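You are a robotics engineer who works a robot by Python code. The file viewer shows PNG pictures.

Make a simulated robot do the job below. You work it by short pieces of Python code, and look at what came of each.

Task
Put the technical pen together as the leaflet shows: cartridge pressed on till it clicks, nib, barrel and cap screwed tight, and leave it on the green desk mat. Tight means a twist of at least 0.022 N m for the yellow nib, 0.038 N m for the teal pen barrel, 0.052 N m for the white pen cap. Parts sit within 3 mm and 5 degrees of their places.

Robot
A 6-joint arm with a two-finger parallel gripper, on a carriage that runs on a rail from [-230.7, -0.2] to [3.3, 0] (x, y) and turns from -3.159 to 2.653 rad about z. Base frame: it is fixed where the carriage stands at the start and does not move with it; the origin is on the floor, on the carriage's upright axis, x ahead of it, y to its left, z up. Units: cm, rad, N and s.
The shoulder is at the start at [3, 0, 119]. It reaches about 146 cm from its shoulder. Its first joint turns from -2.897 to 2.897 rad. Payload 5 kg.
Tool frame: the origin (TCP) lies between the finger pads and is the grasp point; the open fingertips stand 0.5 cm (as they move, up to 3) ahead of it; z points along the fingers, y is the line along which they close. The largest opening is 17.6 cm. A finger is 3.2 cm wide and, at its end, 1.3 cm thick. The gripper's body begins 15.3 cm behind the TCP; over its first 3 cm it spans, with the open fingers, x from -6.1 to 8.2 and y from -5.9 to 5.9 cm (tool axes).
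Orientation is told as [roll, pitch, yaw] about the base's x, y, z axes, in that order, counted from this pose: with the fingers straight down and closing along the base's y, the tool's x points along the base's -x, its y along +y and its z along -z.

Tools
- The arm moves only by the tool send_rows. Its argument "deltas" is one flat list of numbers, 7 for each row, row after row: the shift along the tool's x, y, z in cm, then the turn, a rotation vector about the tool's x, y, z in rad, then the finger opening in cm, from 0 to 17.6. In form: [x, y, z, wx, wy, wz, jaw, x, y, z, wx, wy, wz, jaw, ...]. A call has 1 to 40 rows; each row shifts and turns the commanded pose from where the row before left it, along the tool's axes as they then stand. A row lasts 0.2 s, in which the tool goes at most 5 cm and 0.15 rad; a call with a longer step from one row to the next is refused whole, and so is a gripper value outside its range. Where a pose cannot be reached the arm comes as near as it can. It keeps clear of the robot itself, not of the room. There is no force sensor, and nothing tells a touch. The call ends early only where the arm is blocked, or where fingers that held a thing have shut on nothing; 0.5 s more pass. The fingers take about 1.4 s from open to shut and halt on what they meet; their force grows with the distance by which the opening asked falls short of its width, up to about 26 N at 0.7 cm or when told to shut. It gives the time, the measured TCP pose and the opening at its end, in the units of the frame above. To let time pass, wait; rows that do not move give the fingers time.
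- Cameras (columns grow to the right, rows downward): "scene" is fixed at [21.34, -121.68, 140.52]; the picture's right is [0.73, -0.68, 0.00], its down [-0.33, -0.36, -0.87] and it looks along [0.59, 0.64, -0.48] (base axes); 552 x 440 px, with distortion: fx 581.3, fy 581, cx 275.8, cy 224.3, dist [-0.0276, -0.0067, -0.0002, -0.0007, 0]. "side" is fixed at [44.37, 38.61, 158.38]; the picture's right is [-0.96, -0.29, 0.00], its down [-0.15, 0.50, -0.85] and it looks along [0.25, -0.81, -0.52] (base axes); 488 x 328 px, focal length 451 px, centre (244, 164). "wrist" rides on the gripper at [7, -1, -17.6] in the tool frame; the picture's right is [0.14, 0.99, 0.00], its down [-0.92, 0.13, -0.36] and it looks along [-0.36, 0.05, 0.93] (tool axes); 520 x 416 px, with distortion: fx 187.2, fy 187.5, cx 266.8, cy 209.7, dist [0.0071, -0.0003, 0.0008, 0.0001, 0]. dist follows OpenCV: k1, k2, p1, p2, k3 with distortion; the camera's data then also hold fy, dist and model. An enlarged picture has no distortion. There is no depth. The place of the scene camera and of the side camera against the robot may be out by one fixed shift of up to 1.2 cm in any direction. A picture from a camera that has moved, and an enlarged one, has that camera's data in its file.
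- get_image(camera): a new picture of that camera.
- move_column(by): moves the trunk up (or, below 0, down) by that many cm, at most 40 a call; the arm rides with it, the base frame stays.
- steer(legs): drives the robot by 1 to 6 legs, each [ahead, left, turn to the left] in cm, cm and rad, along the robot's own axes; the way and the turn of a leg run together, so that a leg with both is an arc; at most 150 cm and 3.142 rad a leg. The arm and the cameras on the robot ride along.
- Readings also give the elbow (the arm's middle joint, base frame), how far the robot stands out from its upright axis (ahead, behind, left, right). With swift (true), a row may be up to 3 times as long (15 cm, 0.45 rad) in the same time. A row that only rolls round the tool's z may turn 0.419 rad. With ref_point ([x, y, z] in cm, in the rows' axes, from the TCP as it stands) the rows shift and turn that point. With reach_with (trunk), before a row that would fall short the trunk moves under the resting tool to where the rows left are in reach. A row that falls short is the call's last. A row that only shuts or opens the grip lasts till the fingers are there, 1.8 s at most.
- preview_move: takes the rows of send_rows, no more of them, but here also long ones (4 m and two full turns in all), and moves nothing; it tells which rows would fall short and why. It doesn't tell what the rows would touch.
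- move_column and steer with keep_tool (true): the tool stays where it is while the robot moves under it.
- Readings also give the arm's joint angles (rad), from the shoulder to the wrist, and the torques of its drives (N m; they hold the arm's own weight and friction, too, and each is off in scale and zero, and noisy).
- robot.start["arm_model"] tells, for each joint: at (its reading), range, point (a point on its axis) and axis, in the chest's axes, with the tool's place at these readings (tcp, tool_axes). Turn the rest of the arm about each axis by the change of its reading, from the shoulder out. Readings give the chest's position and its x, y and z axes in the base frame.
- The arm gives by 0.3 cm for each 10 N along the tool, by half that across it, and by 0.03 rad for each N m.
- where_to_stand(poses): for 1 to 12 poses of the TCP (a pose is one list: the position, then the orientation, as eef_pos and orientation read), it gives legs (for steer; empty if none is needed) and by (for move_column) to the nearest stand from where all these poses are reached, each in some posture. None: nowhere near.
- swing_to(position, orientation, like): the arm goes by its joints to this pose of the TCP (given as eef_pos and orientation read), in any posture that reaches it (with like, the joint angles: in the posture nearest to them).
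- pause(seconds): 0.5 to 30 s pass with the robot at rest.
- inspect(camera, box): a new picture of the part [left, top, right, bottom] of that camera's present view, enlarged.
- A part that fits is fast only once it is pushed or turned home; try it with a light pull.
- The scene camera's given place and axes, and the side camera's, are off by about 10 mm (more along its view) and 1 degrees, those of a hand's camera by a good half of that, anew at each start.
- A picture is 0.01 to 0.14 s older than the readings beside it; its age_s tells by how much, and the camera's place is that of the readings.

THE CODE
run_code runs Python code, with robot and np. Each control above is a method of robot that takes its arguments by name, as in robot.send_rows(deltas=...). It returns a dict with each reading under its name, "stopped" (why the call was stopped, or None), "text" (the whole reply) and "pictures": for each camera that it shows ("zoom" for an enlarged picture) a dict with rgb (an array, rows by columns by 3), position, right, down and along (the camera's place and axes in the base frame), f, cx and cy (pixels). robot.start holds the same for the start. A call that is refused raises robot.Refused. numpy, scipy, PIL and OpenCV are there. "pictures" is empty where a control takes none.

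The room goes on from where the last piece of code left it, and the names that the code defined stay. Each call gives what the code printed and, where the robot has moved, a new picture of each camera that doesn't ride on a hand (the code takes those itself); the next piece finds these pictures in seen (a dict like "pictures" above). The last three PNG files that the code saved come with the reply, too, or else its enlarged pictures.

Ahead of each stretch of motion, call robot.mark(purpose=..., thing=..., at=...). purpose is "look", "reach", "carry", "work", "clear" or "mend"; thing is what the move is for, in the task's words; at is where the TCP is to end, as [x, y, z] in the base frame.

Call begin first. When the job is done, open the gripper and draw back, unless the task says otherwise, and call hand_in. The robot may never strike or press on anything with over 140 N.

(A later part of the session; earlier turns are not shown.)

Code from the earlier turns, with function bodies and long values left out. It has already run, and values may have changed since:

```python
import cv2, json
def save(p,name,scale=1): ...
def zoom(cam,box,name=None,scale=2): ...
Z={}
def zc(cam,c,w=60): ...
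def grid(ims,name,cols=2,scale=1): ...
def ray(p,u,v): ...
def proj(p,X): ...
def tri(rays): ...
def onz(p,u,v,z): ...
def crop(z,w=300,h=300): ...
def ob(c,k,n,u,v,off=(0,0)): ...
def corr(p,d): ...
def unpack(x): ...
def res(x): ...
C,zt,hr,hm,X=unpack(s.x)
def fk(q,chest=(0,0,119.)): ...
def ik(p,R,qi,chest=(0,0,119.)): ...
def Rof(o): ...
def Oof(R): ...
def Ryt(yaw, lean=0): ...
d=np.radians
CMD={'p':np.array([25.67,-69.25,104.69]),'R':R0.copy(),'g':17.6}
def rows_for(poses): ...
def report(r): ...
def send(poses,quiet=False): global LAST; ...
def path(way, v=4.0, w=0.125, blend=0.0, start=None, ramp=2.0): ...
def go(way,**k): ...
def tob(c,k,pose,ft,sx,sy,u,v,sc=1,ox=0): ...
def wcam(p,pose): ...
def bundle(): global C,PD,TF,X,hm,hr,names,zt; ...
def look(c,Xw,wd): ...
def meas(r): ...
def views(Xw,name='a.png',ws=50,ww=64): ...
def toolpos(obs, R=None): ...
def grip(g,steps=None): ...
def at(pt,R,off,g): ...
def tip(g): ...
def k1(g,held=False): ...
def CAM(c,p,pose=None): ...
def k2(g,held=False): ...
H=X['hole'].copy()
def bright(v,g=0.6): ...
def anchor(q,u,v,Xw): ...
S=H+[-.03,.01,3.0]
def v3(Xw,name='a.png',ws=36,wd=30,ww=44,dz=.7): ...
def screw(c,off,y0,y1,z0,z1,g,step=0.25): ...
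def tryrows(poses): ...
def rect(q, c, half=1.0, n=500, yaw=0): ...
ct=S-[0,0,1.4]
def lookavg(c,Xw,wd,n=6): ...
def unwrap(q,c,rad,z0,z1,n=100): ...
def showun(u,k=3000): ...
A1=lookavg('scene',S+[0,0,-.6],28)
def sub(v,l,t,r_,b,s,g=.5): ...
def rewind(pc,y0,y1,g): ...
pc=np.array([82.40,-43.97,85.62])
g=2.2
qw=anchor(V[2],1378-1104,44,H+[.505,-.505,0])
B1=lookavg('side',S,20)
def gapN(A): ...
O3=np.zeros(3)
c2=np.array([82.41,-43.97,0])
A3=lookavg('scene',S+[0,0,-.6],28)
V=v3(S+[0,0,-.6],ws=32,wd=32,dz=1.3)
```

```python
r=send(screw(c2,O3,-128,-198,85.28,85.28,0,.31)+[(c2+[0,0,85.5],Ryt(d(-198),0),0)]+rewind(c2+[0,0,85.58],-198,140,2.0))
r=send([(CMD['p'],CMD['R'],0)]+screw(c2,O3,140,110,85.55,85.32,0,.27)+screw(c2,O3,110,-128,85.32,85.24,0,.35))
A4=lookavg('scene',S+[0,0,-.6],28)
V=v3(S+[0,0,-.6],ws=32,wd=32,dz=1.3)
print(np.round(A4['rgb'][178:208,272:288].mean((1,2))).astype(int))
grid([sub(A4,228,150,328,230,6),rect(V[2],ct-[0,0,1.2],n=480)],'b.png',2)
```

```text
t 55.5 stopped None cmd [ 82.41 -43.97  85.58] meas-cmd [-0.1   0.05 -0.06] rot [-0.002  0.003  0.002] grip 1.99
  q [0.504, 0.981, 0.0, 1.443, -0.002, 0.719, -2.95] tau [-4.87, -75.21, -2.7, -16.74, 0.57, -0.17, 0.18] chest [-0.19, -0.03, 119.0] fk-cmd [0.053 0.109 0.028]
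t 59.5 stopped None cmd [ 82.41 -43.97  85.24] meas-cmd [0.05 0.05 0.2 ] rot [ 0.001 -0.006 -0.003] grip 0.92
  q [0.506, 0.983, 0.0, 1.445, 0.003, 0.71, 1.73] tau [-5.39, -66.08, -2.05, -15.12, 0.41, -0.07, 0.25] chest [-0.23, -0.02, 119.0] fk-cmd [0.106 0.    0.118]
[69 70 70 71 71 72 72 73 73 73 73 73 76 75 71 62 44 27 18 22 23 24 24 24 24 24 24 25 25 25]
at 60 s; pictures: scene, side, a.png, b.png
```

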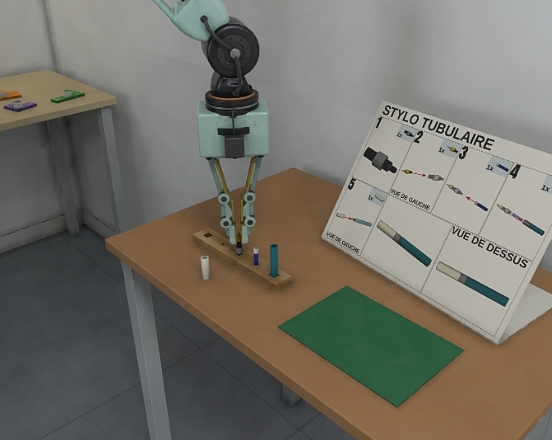

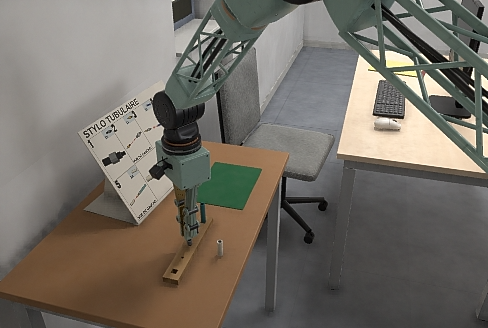

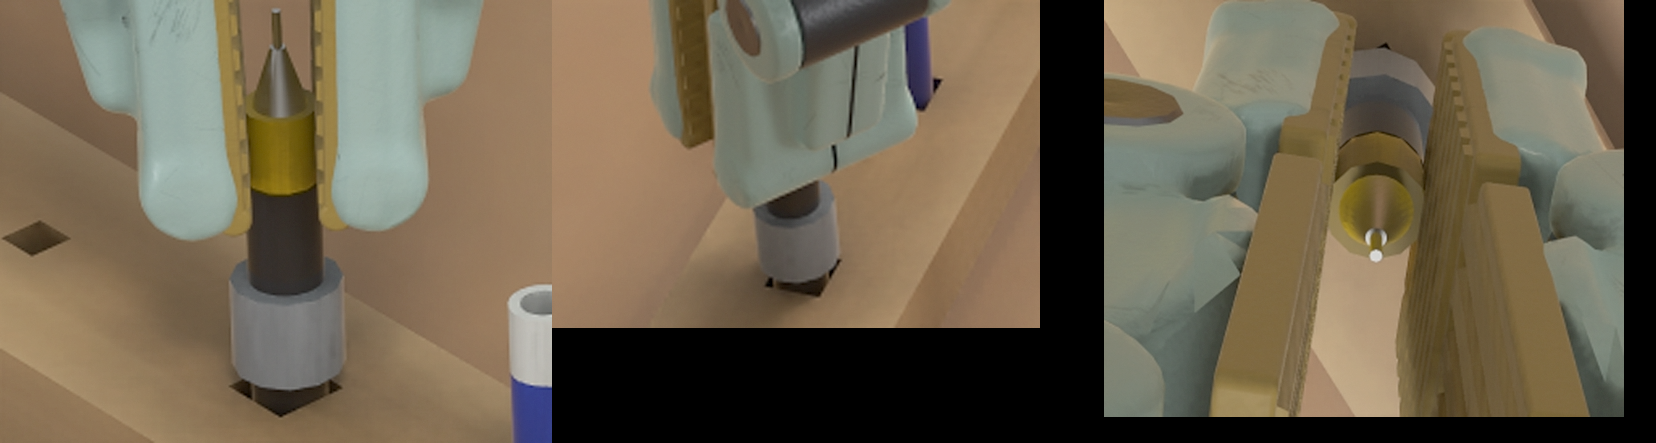

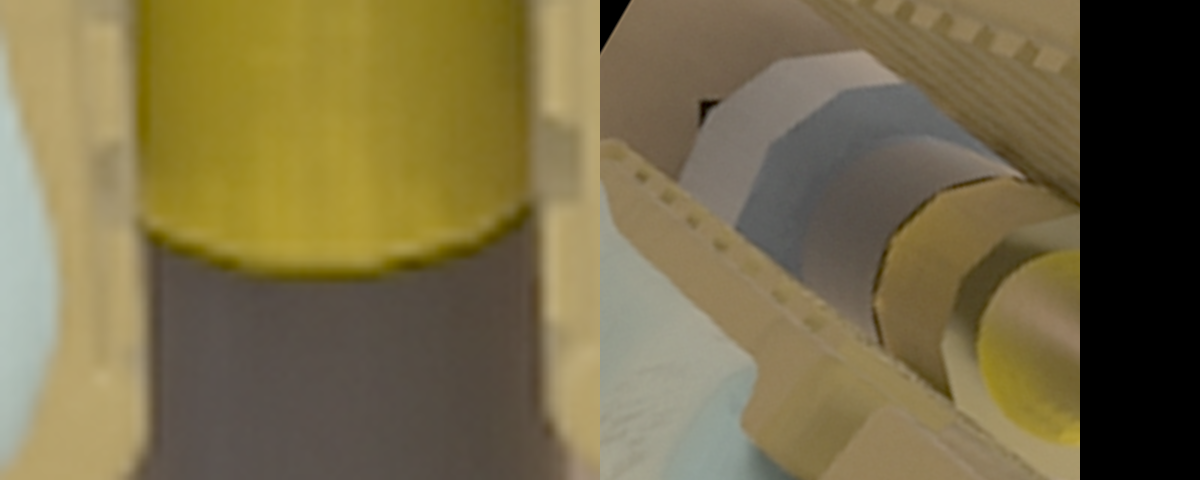

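```python
def relview(c,half=1.0,n=600):
    q=lookavg('wrist',c,40,4);yaw=np.arctan2(CMD['R'][1,0],CMD['R'][0,0]);return rect(q,c,half,n,yaw)
RV=[relview(S-[0,0,.8])]
r=send(screw(c2,O3,-128,-198,85.24,85.1,0,.2))
RV.append(relview(S-[0,0,.8]))
grid(RV,'a.png',2,1.3)
```

```text
t 61.4 stopped None cmd [ 82.41 -43.97  85.1 ] meas-cmd [-0.01 -0.06  0.18] rot [ 0.003 -0.007 -0.003] grip 0.92
  q [0.506, 0.981, 0.0, 1.449, 0.005, 0.709, 2.948] tau [-4.82, -65.51, -1.37, -13.7, 0.48, -0.24, -0.03] chest [-0.2, -0.03, 119.0] fk-cmd [-0.015  0.114  0.303]
at 61 s; pictures: scene, side, a.png
```

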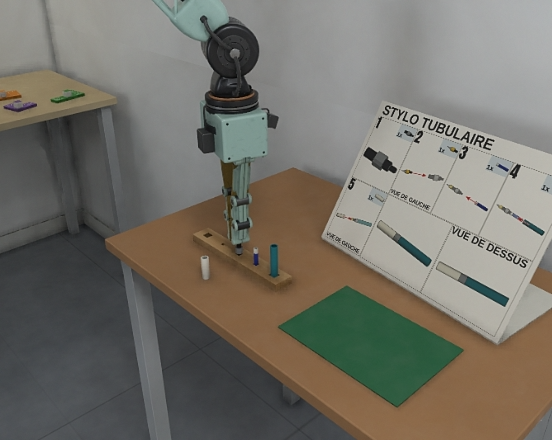

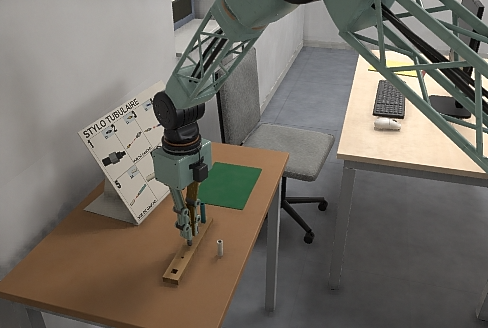

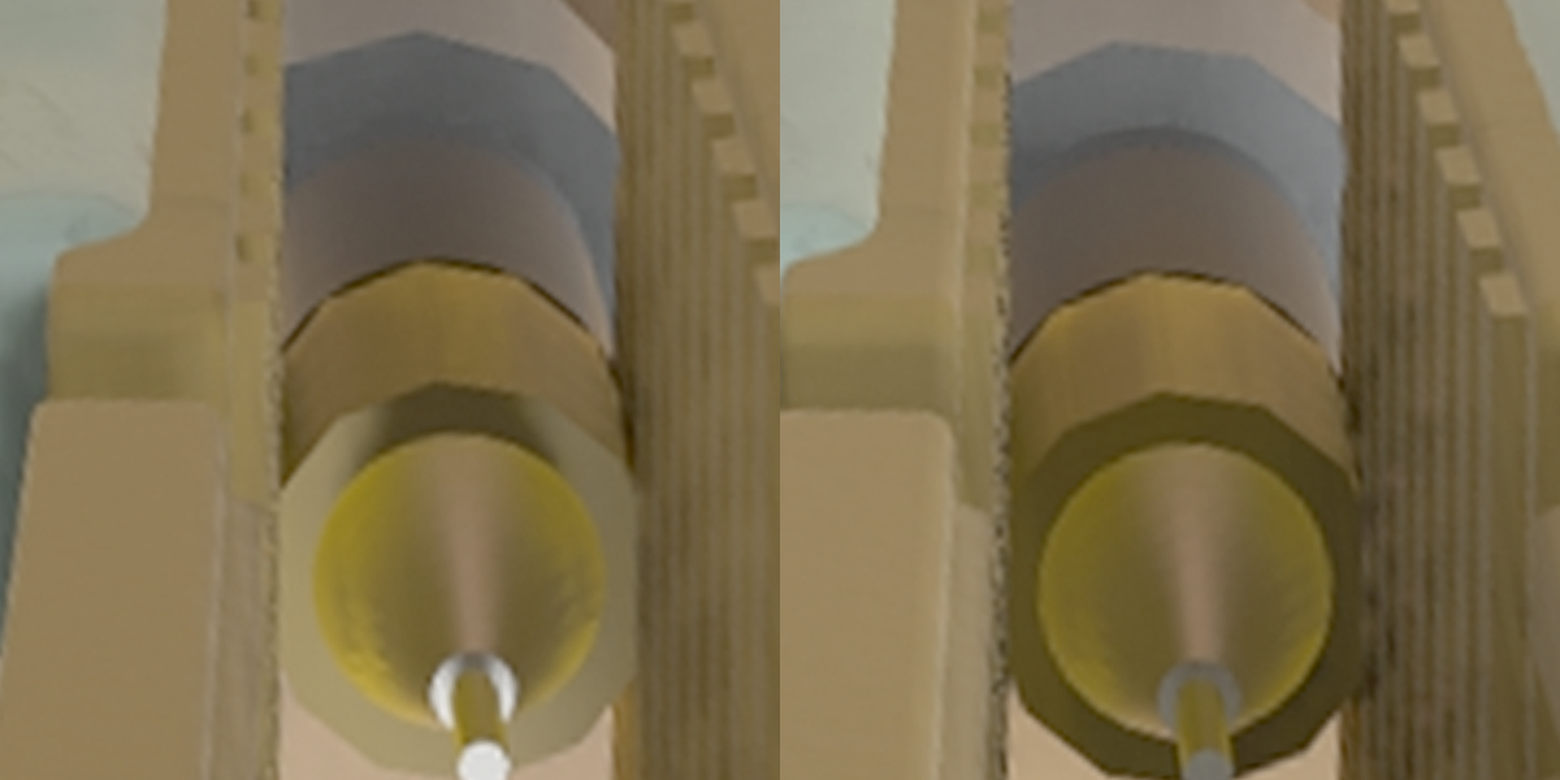

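```python
r=send([(c2+[0,0,85.4],Ryt(d(-198),0),0)]+rewind(c2+[0,0,85.48],-198,140,2.0))
r=send([(CMD['p'],CMD['R'],0)])
RV=[relview(S-[0,0,.8],1.1)]
r=send(screw(c2,O3,140,95,85.3,85.12,0,.2))
RV.append(relview(S-[0,0,.8],1.1))
grid(RV,'a.png',2,1.3)
```

```text
t 66.4 stopped None cmd [ 82.41 -43.97  85.48] meas-cmd [-0.02  0.14 -0.07] rot [-0.003  0.001  0.002] grip 2.01
  q [0.504, 0.981, 0.0, 1.447, -0.005, 0.712, -2.946] tau [-3.46, -74.07, -1.73, -17.91, 0.62, -0.15, -0.05] chest [-0.19, -0.03, 119.0] fk-cmd [-0.005  0.067 -0.009]
t 67.1 stopped None cmd [ 82.41 -43.97  85.48] meas-cmd [-0.02  0.14 -0.08] rot [-0.002  0.001  0.002] grip 0.92
  q [0.504, 0.983, 0.0, 1.447, -0.003, 0.712, -2.944] tau [-3.6, -74.53, -1.44, -17.95, 0.47, 0.06, 0.1] chest [-0.18, -0.03, 118.99] fk-cmd [-0.043  0.137 -0.201]
Traceback (most recent call last):
  File "code43", line 5, in <module>
    r=send(screw(c2,O3,140,95,85.3,85.12,0,.2))
  File "code9", line 17, in send
    r=robot.send_rows(deltas=[float(v) for row in rows for v in row])
Refused: row 1 steps farther than a row can; nothing moved
at 67 s; pictures: scene, side, 228_zoom.png, 229_zoom.png, 230_zoom.png
```

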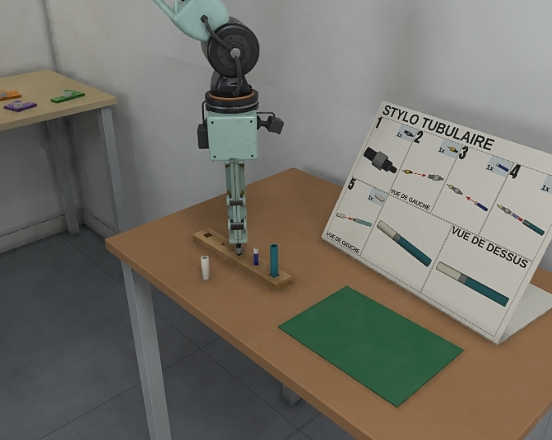

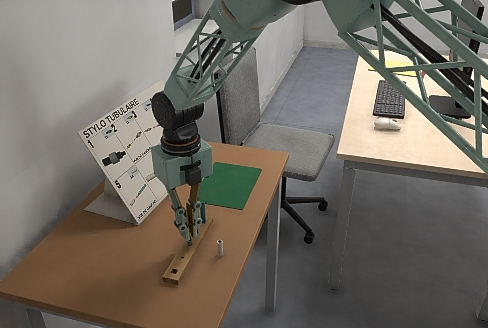

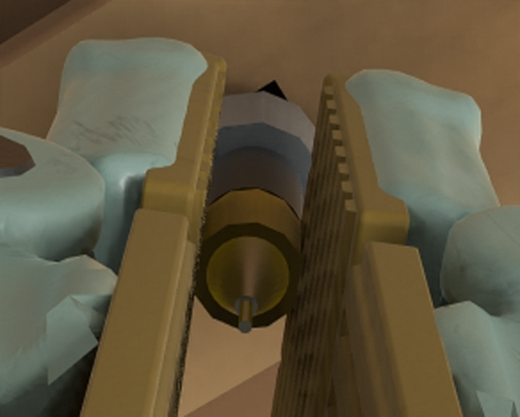

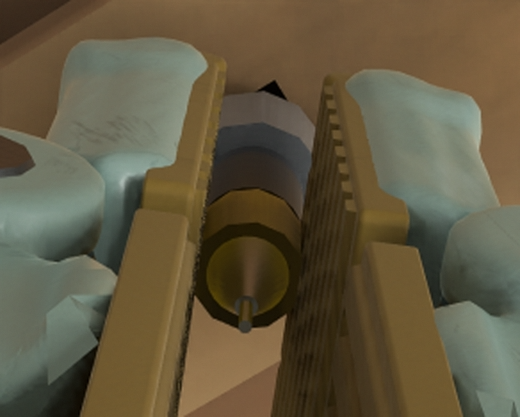

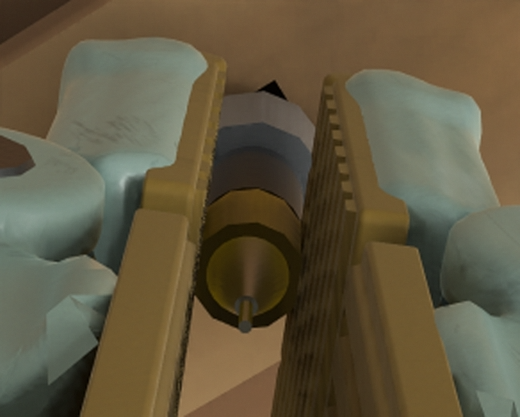

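```python
r=send(screw(c2,O3,140,95,85.25,85.1,0,.14))
RV.append(relview(S-[0,0,.8],1.1))
grid(RV,'a.png',2,1.3)
```

```text
t 68.8 stopped None cmd [ 82.41 -43.97  85.1 ] meas-cmd [ 0.   -0.02  0.22] rot [-0.002 -0.     0.002] grip 0.92
  q [0.506, 0.983, 0.0, 1.445, 0.002, 0.712, -2.169] tau [-2.67, -67.59, -1.82, -15.4, 0.61, -0.56, 0.15] chest [-0.2, -0.02, 119.0] fk-cmd [0.036 0.009 0.258]
at 69 s; pictures: scene, side, a.png
```

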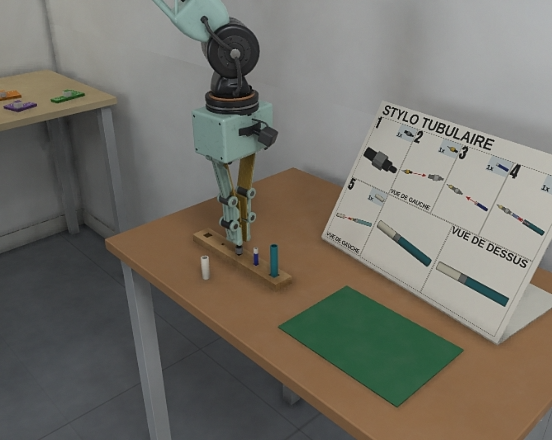

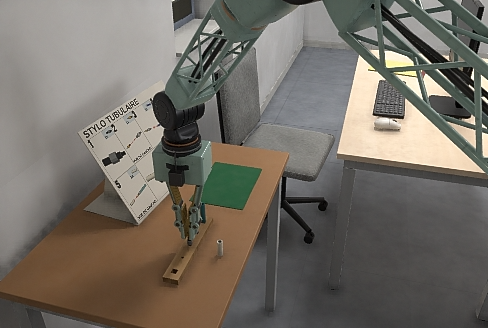

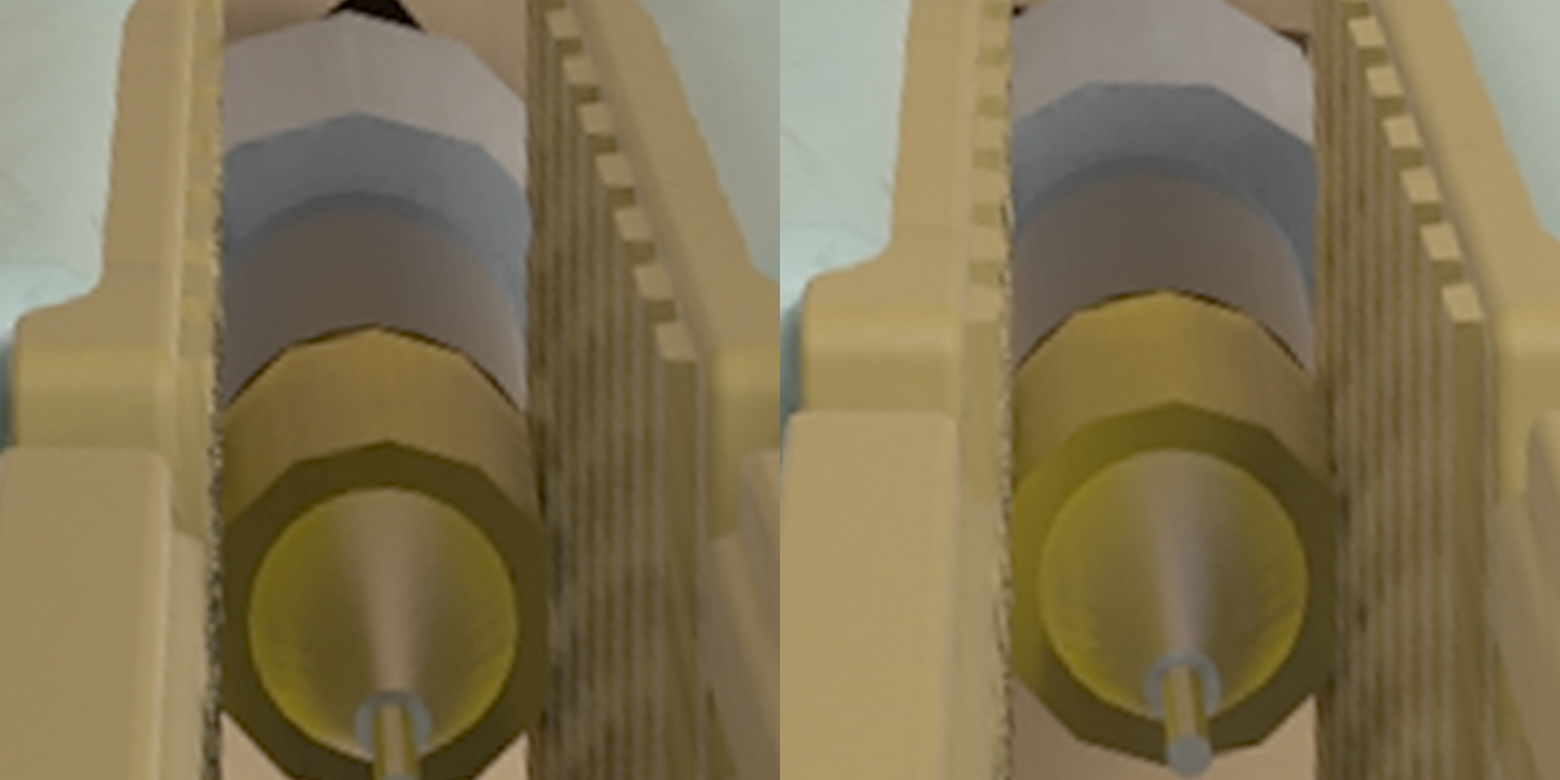

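```python
r=send(screw(c2,O3,95,20,85.1,84.95,0,.19))
RV.append(relview(S-[0,0,.8],1.1))
grid(RV[-2:],'a.png',2,1.3)
```

```text
t 70.7 stopped None cmd [ 82.41 -43.97  84.95] meas-cmd [-0.08  0.01  0.4 ] rot [-0.002 -0.005 -0.   ] grip 0.92
  q [0.506, 0.983, 0.0, 1.449, 0.003, 0.705, -0.859] tau [-3.76, -64.7, -2.89, -13.9, 0.39, -0.3, 0.07] chest [-0.22, -0.01, 119.0] fk-cmd [0.017 0.044 0.271]
at 71 s; pictures: scene, side, a.png
```

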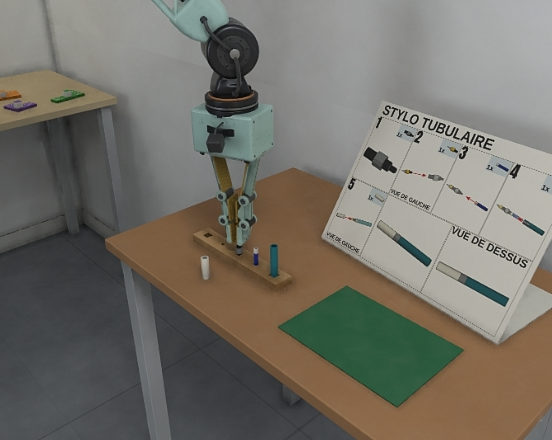

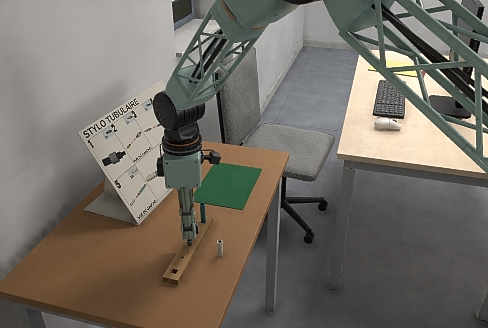

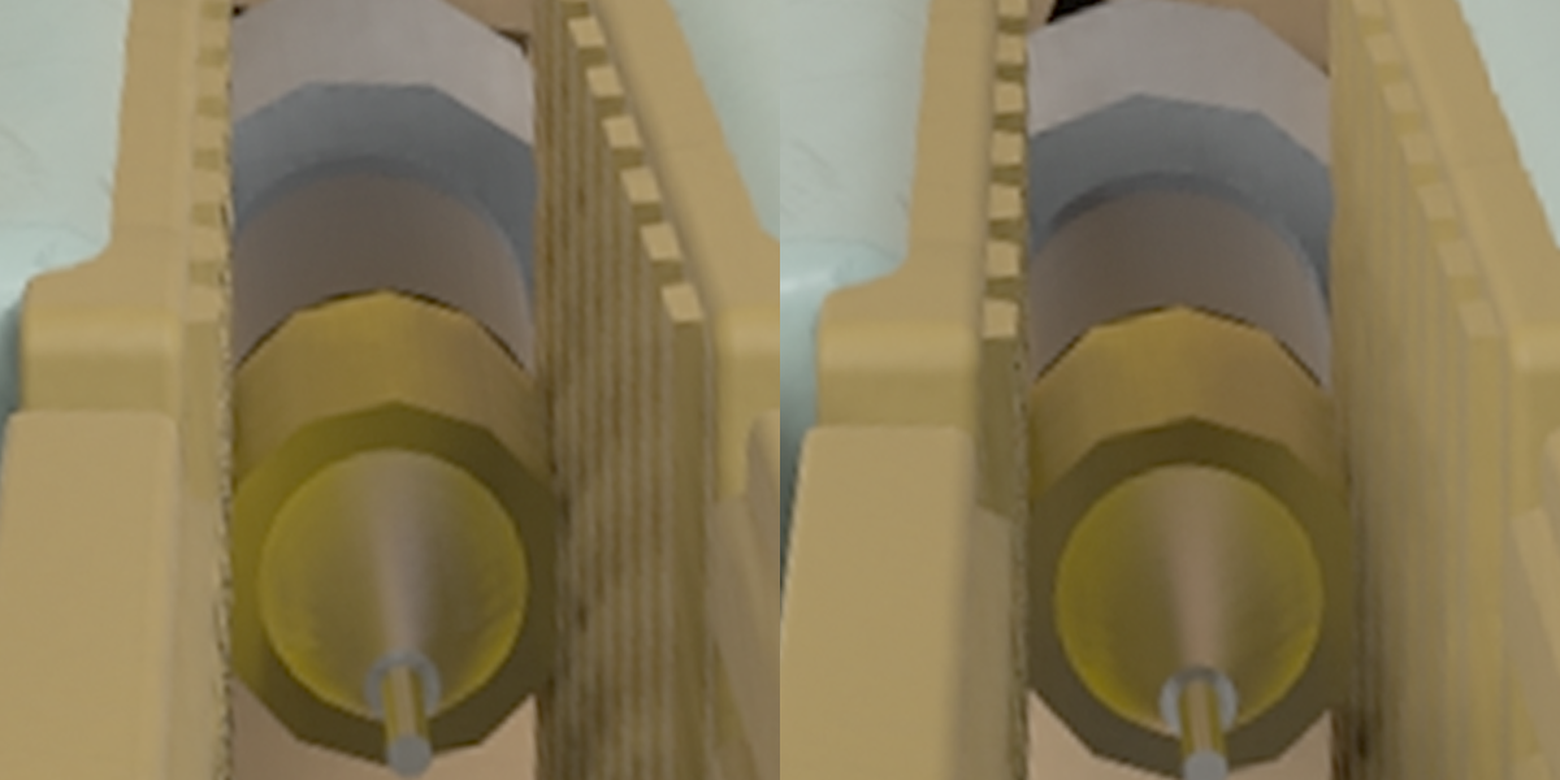

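```python
r=send(screw(c2,O3,20,-5,84.7,84.55,0,.11))
RV.append(relview(S-[0,0,.8],1.1))
grid(RV[-2:],'a.png',2,1.3)
```

```text
t 71.9 stopped None cmd [ 82.41 -43.97  84.55] meas-cmd [ 0.15 -0.01  0.7 ] rot [-0.    -0.005  0.002] grip 0.92
  q [0.506, 0.984, 0.0, 1.447, 0.003, 0.705, -0.424] tau [-5.67, -59.14, -1.88, -11.99, 0.47, -0.1, 0.16] chest [-0.23, -0.0, 119.0] fk-cmd [ 0.102 -0.002  0.649]
at 72 s; pictures: scene, side, a.png
```

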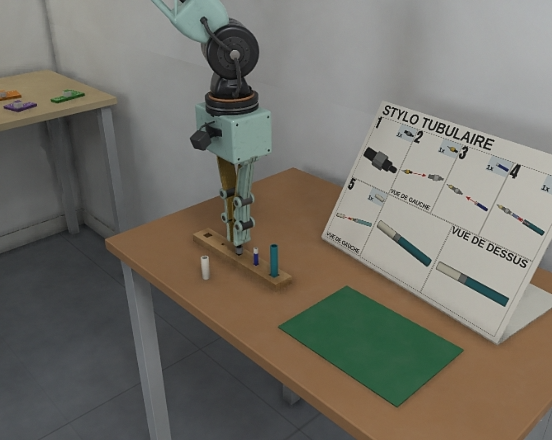

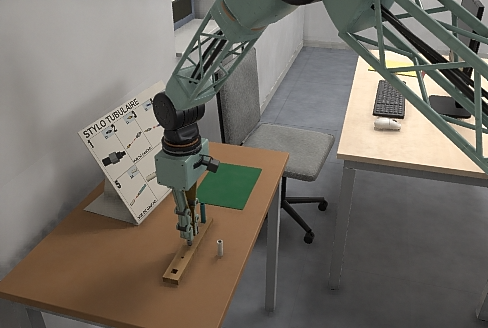

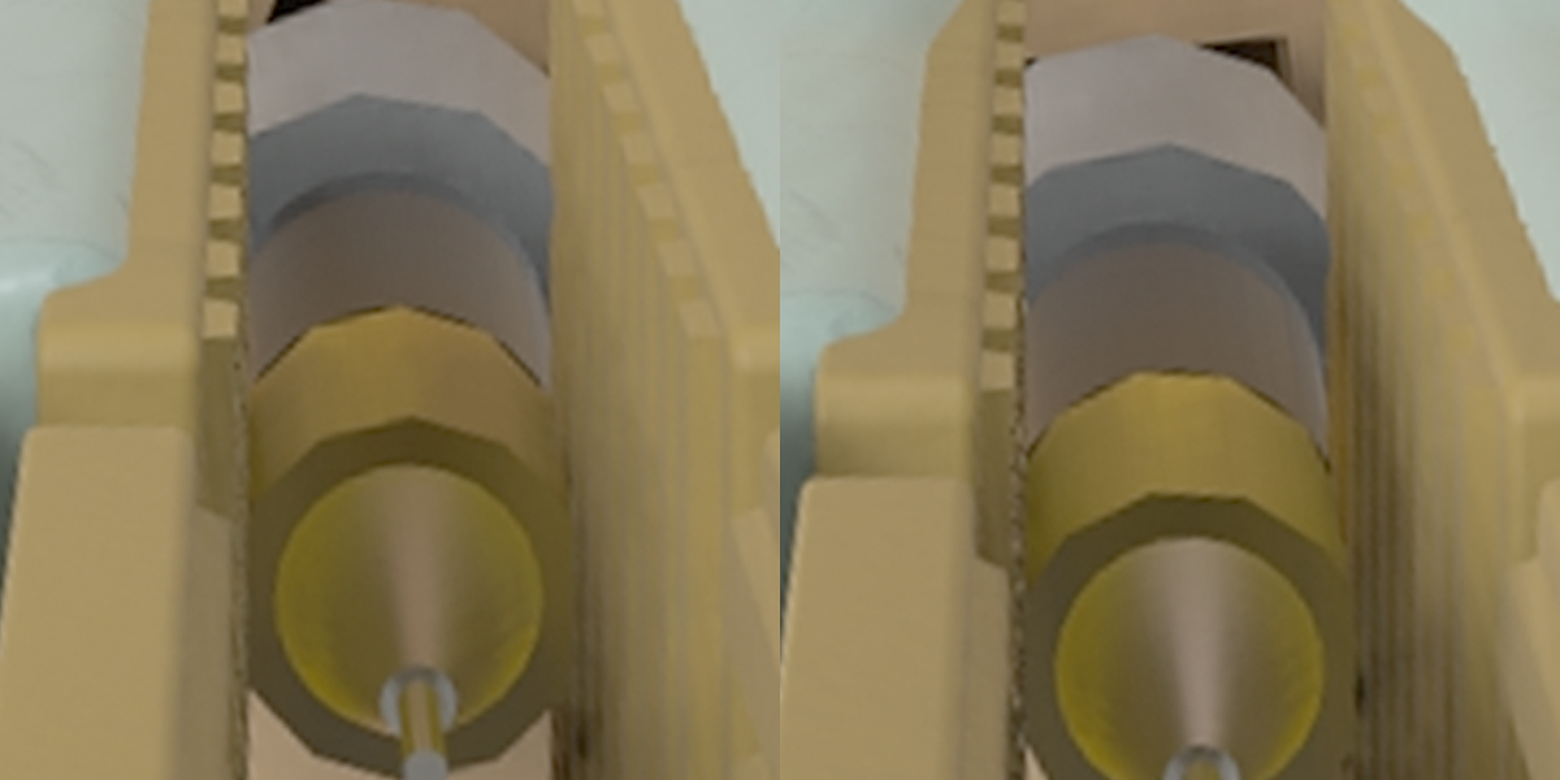

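```python
K=X['carttop'].copy();R52=Ryt(d(52),0)
robot.mark(purpose='carry',thing='pen body with nib, to the cartridge',at=[K[0],K[1],89.0])
r=go([(c2+[0,0,87.3],Ryt(d(-5),0),0),(c2+[0,-1,90.9],Ryt(d(20),0),0),((K[0]+.02,K[1]-.1,91.2),R52,0),((K[0]+.02,K[1]-.1,90.25),R52,0)],v=1.5,blend=.6)
V=v3(K+[0,0,1.2],ws=42,wd=40,dz=2)
```

```text
t 74.9 stopped None cmd [ 82.421 -49.053  90.25 ] meas-cmd [-0.021 -0.107  0.02 ] rot [ 0.002 -0.002 -0.001] grip 0.92
  q [0.555, 0.963, 0.0, 1.358, 0.003, 0.819, -1.463] tau [-3.89, -72.89, -1.77, -17.74, 0.53, -0.06, 0.02] chest [-0.18, -0.02, 119.0] fk-cmd [ 0.026 -0.107  0.071]
at 75 s; pictures: scene, side, a.png
```

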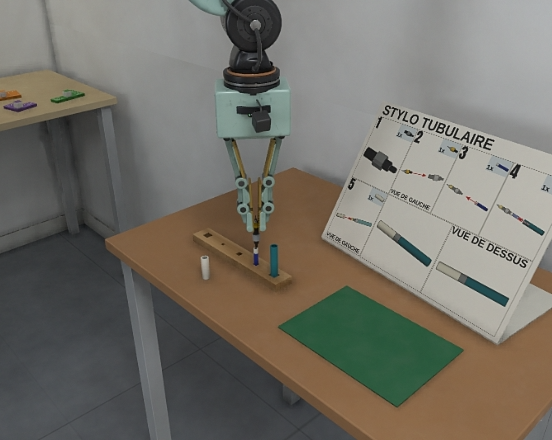

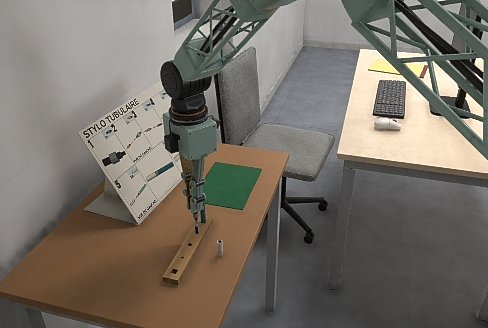

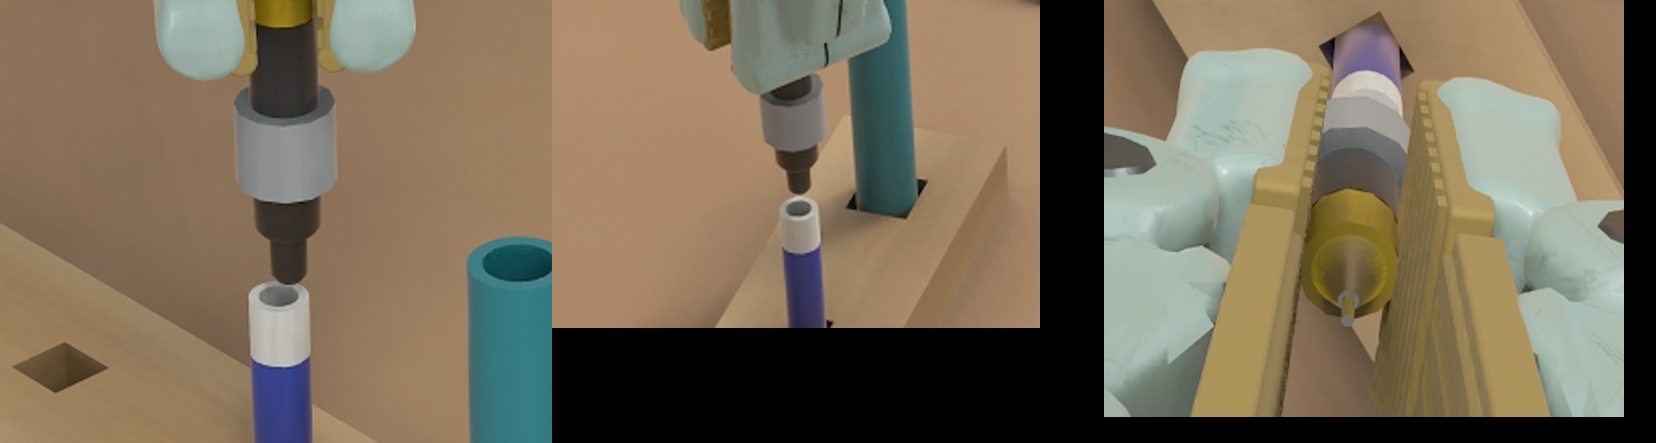

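```python
def t2(a,b,V_=None):
    V_=V_ or V;Xp,e=tri([ray(V_[0],*a),ray(V_[1],b[0]-552,b[1])]);return Xp,round(float(e[0]),3)
kt=t2((279,295),(798.5,208));nt=t2((289.5,277),(799,188));cb=t2((286.5,177.5),(795,131));ctp=t2((284.5,102),(791.5,91))
print(kt,kt[0]-K)
for a in(nt,cb,ctp):print(a[0]-kt[0],a[1])
print(meas(LAST)[0]-kt[0])
```

```text
(array([ 82.406, -48.956,  83.012]), 0.003) [ 0.005 -0.003  0.002]
[ 0.038 -0.206  0.377] 0.008
[ 0.037 -0.184  1.965] 0.008
[ 0.053 -0.131  3.113] 0.044
[ 0.018 -0.204  7.284]
at 75 s; pictures: none, as the robot has not moved
```

```python
p1=CMD['p']+[-.02,.17,0]
r=go([(p1-[0,0,.15],R52,0),(p1-[0,0,.65],R52,0)],v=.25)
V=v3(K+[0,0,1.2],ws=42,wd=40,dz=2)
```

```text
t 76.3 stopped None cmd [ 82.401 -48.883  89.6  ] meas-cmd [-0.121 -0.067  0.07 ] rot [ 0.002 -0.002 -0.001] grip 0.92
  q [0.553, 0.967, 0.0, 1.368, 0.003, 0.806, -1.461] tau [-3.44, -71.98, -0.57, -17.52, 0.45, 0.08, 0.06] chest [-0.19, -0.02, 119.0] fk-cmd [-0.117  0.043 -0.025]
at 76 s; pictures: scene, side, a.png
```

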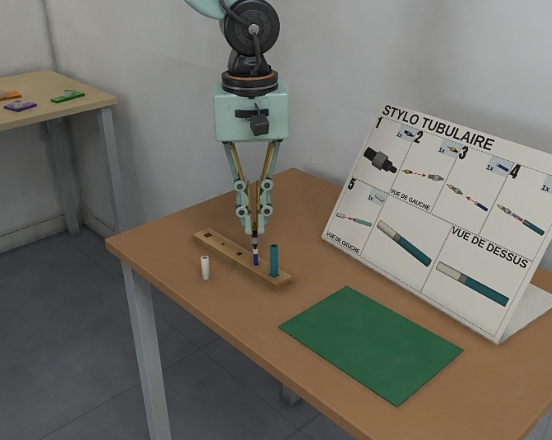

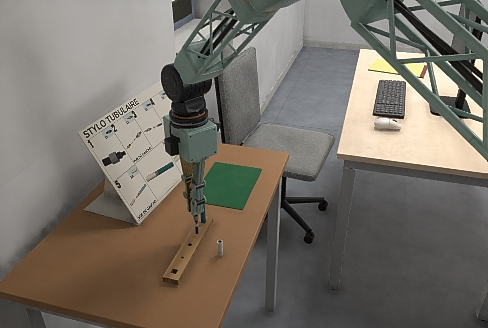

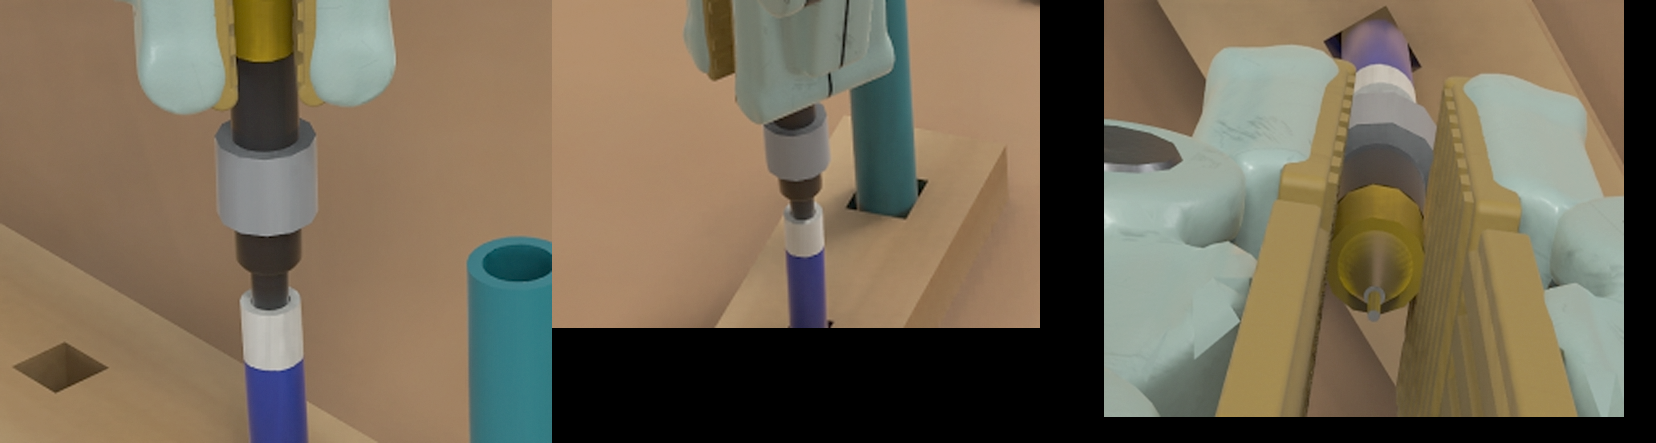

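```python
print(t2((270,300),(803,213))[0]-K)
p1=CMD['p']+[.08,-.04,0];p1[2]=88.45
robot.mark(purpose='work',thing='cartridge',at=[p1[0],p1[1],89.0])
r=go([(p1+[0,0,.8],R52,0),(p1,R52,0)],v=.25)
V=v3(K+[0,0,1.2],ws=42,wd=40,dz=2)
```

```text
[-0.116  0.057 -0.059]
t 78.1 stopped None cmd [ 82.481 -48.923  88.45 ] meas-cmd [ 0.029 -0.067  0.47 ] rot [ 0.003 -0.005 -0.001] grip 0.92
  q [0.553, 0.976, 0.0, 1.363, 0.003, 0.801, -1.461] tau [-4.19, -60.32, -0.89, -13.82, 0.51, -0.14, -0.06] chest [-0.22, -0.01, 119.0] fk-cmd [-0.017 -0.029  0.471]
at 78 s; pictures: scene, side, a.png
```

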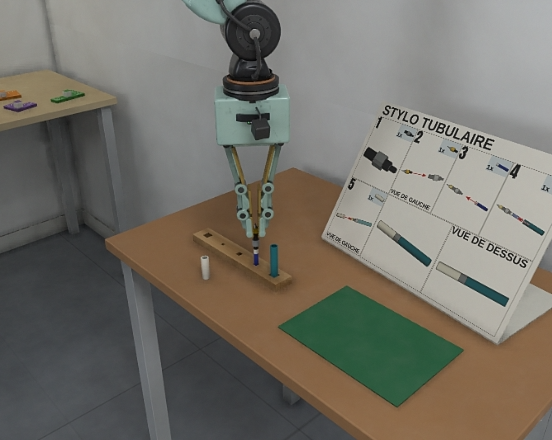

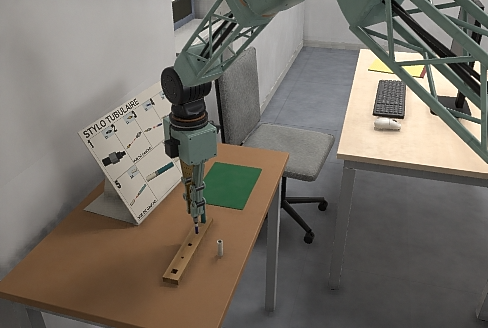

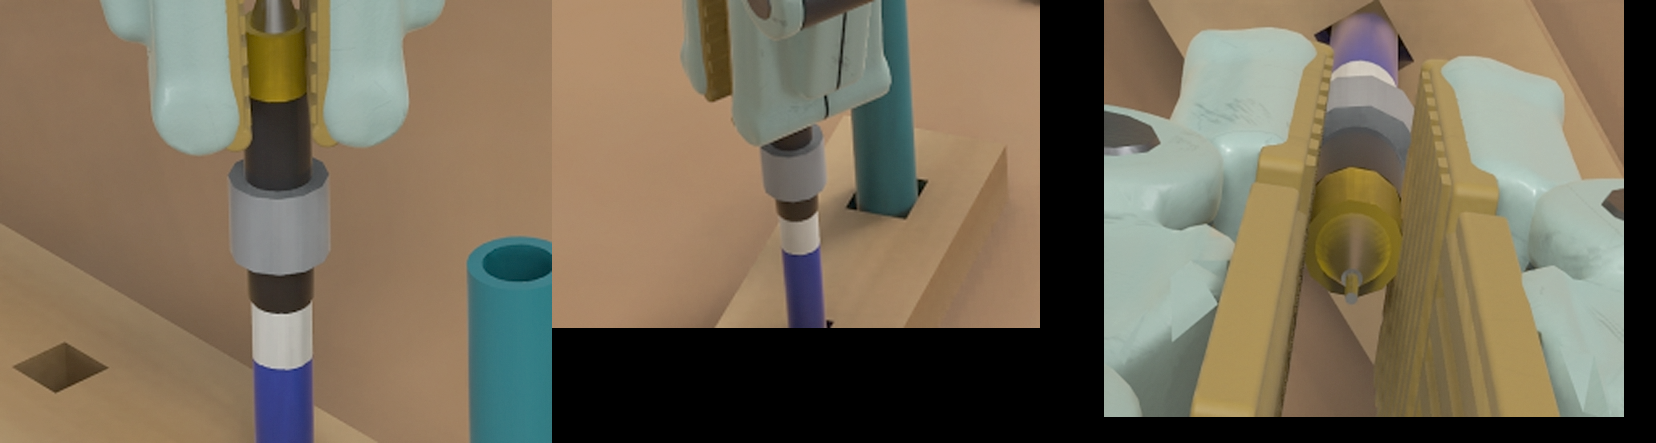

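```python
A=lookavg('scene',K+[0,0,.6],22)
def overlay(q,c,prof,s=2,g=.55,axis=(0,0,1)):
    im=cv2.resize(bright(q,g).astype(np.uint8),None,fx=s,fy=s,interpolation=cv2.INTER_CUBIC)
    th=np.linspace(0,2*np.pi,40,endpoint=False)
    for z,rad in prof:
        for u,v in proj(q,np.array(c)+z*np.array(axis)+np.stack([rad*np.cos(th),rad*np.sin(th),0*th],-1))*s:
            cv2.circle(im,(int(u),int(v)),1,(255,0,0),-1)
    return im
cb=t2((280,249.5),(794.5,181));print(cb[0]-K,cb[1])
q0b=CAM('scene',Z['sc','body'])
i2=overlay(q0b,X['bodytop'],[(0,.16),(-.8,.275),(-1.6,.47),(-1.6,.71),(-2.8,.71),(-4.2,.47)],3)[240:1126,500:1150]
grid([overlay(A,cb[0],[(0,.71),(1.2,.71),(-.8,.43),(-1.7,.43)]),i2],'a.png',2,.85)
```

```text
[ 0.051 -0.004  0.73 ] 0.002
at 78 s; pictures: a.png
```

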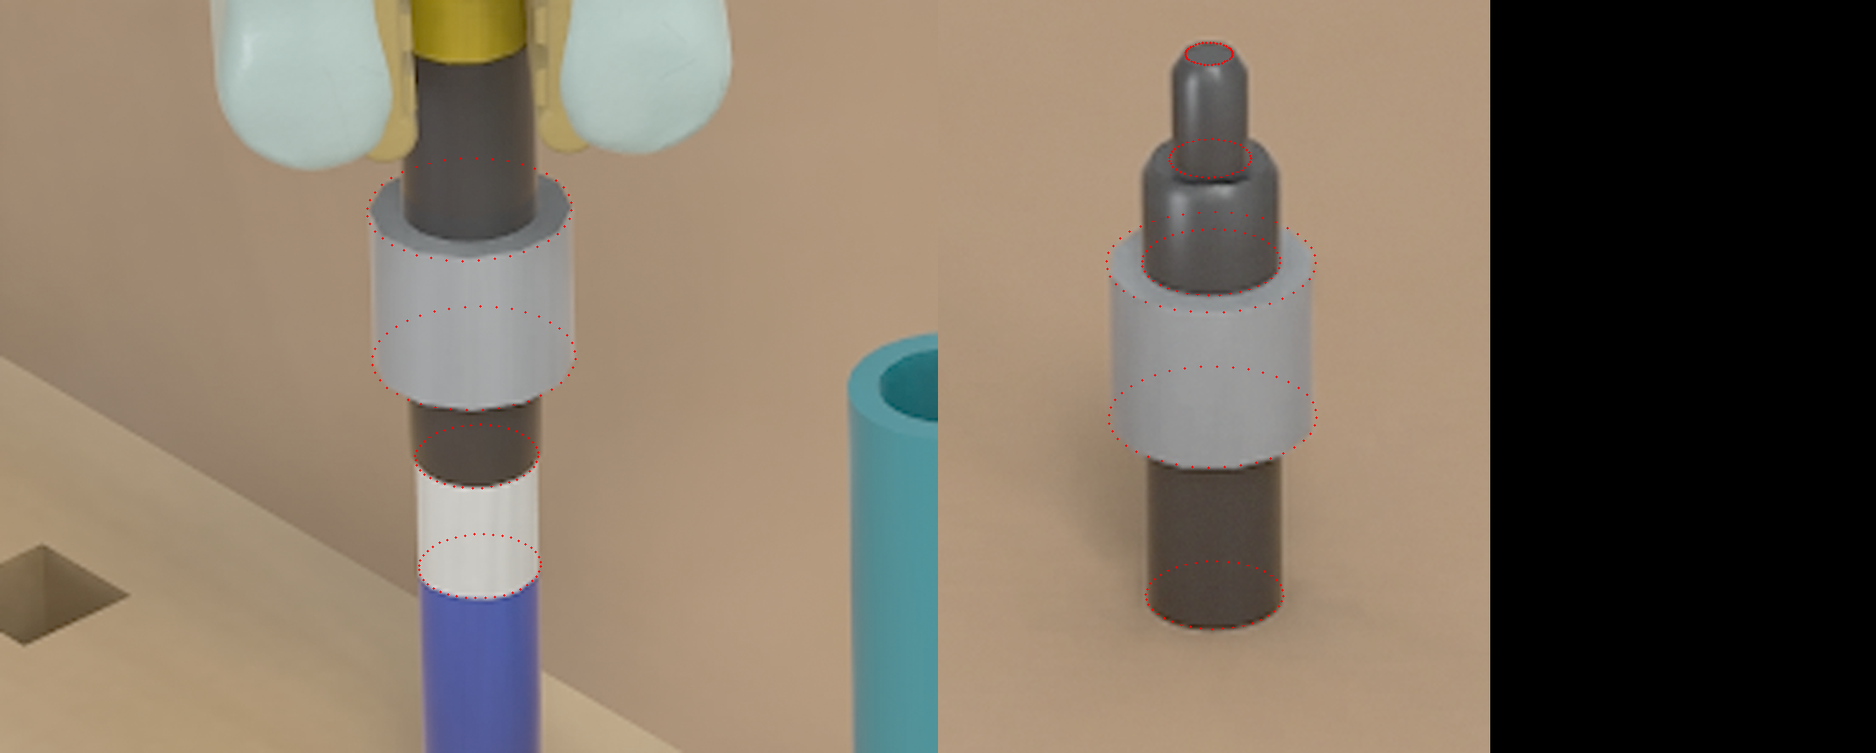

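```python
p1=CMD['p'].copy();p1[2]=89.85
r=go([(p1,R52,0)],v=.8)
V=v3(K+[0,0,0],ws=50,wd=44,dz=3)
```

```text
t 79.1 stopped None cmd [ 82.481 -48.923  89.85 ] meas-cmd [-0.061 -0.067 -0.05 ] rot [ 0.002 -0.002 -0.001] grip 0.92
  q [0.552, 0.967, 0.0, 1.361, 0.003, 0.813, -1.459] tau [-4.2, -76.25, -1.73, -18.89, 0.79, -0.08, 0.13] chest [-0.17, -0.04, 118.99] fk-cmd [ 0.026  0.055 -0.025]
at 79 s; pictures: scene, side, a.png
```

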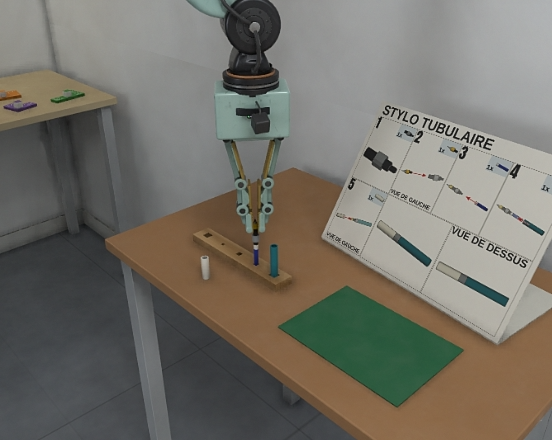

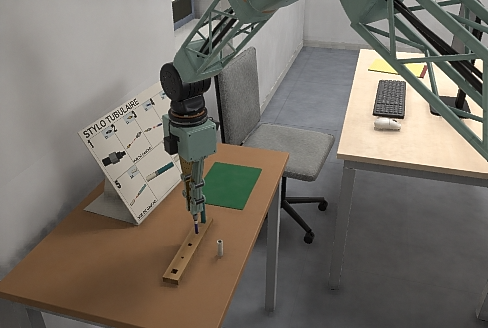

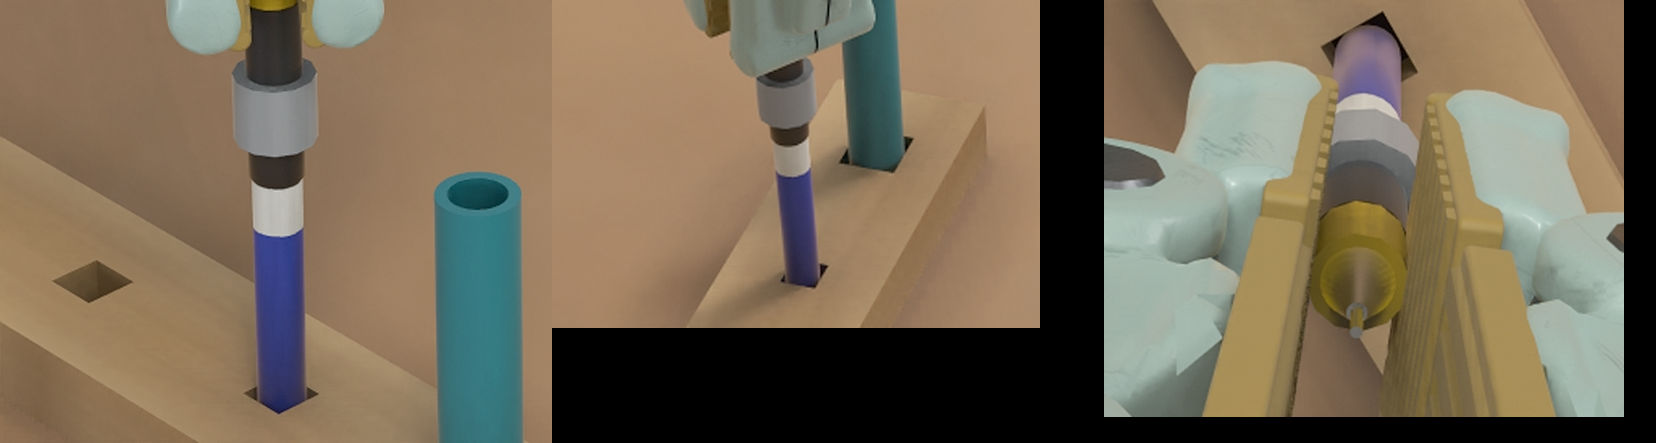

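```python
B=X['bartop'].copy();R134=Ryt(d(134),0)
robot.mark(purpose='carry',thing='pen body with cartridge, into the teal pen barrel',at=[B[0],B[1],91.1])
p0=CMD['p'].copy()
r=go([(p0+[0,0,1.5],Ryt(d(54),0),0),((82.44,-50.2,97.4),Ryt(d(105),0),0),((B[0]+.03,B[1]-.03,97.8),R134,0),((B[0]+.03,B[1]-.03,96.7),R134,0)],v=1.6,blend=.6,w=.135)
V=v3(B+[0,0,2.8],ws=56,wd=50,dz=5)
```

```text
t 82.5 stopped None cmd [ 82.427 -53.999  96.7  ] meas-cmd [-0.027 -0.021 -0.17 ] rot [-0.001 -0.002 -0.005] grip 0.92
  q [0.597, 0.939, 0.0, 1.255, 0.0, 0.944, -2.932] tau [-4.53, -73.96, -1.34, -20.67, 0.58, -0.05, 0.06] chest [-0.18, -0.03, 119.0] fk-cmd [-0.007  0.029 -0.068]
at 83 s; pictures: scene, side, a.png
```

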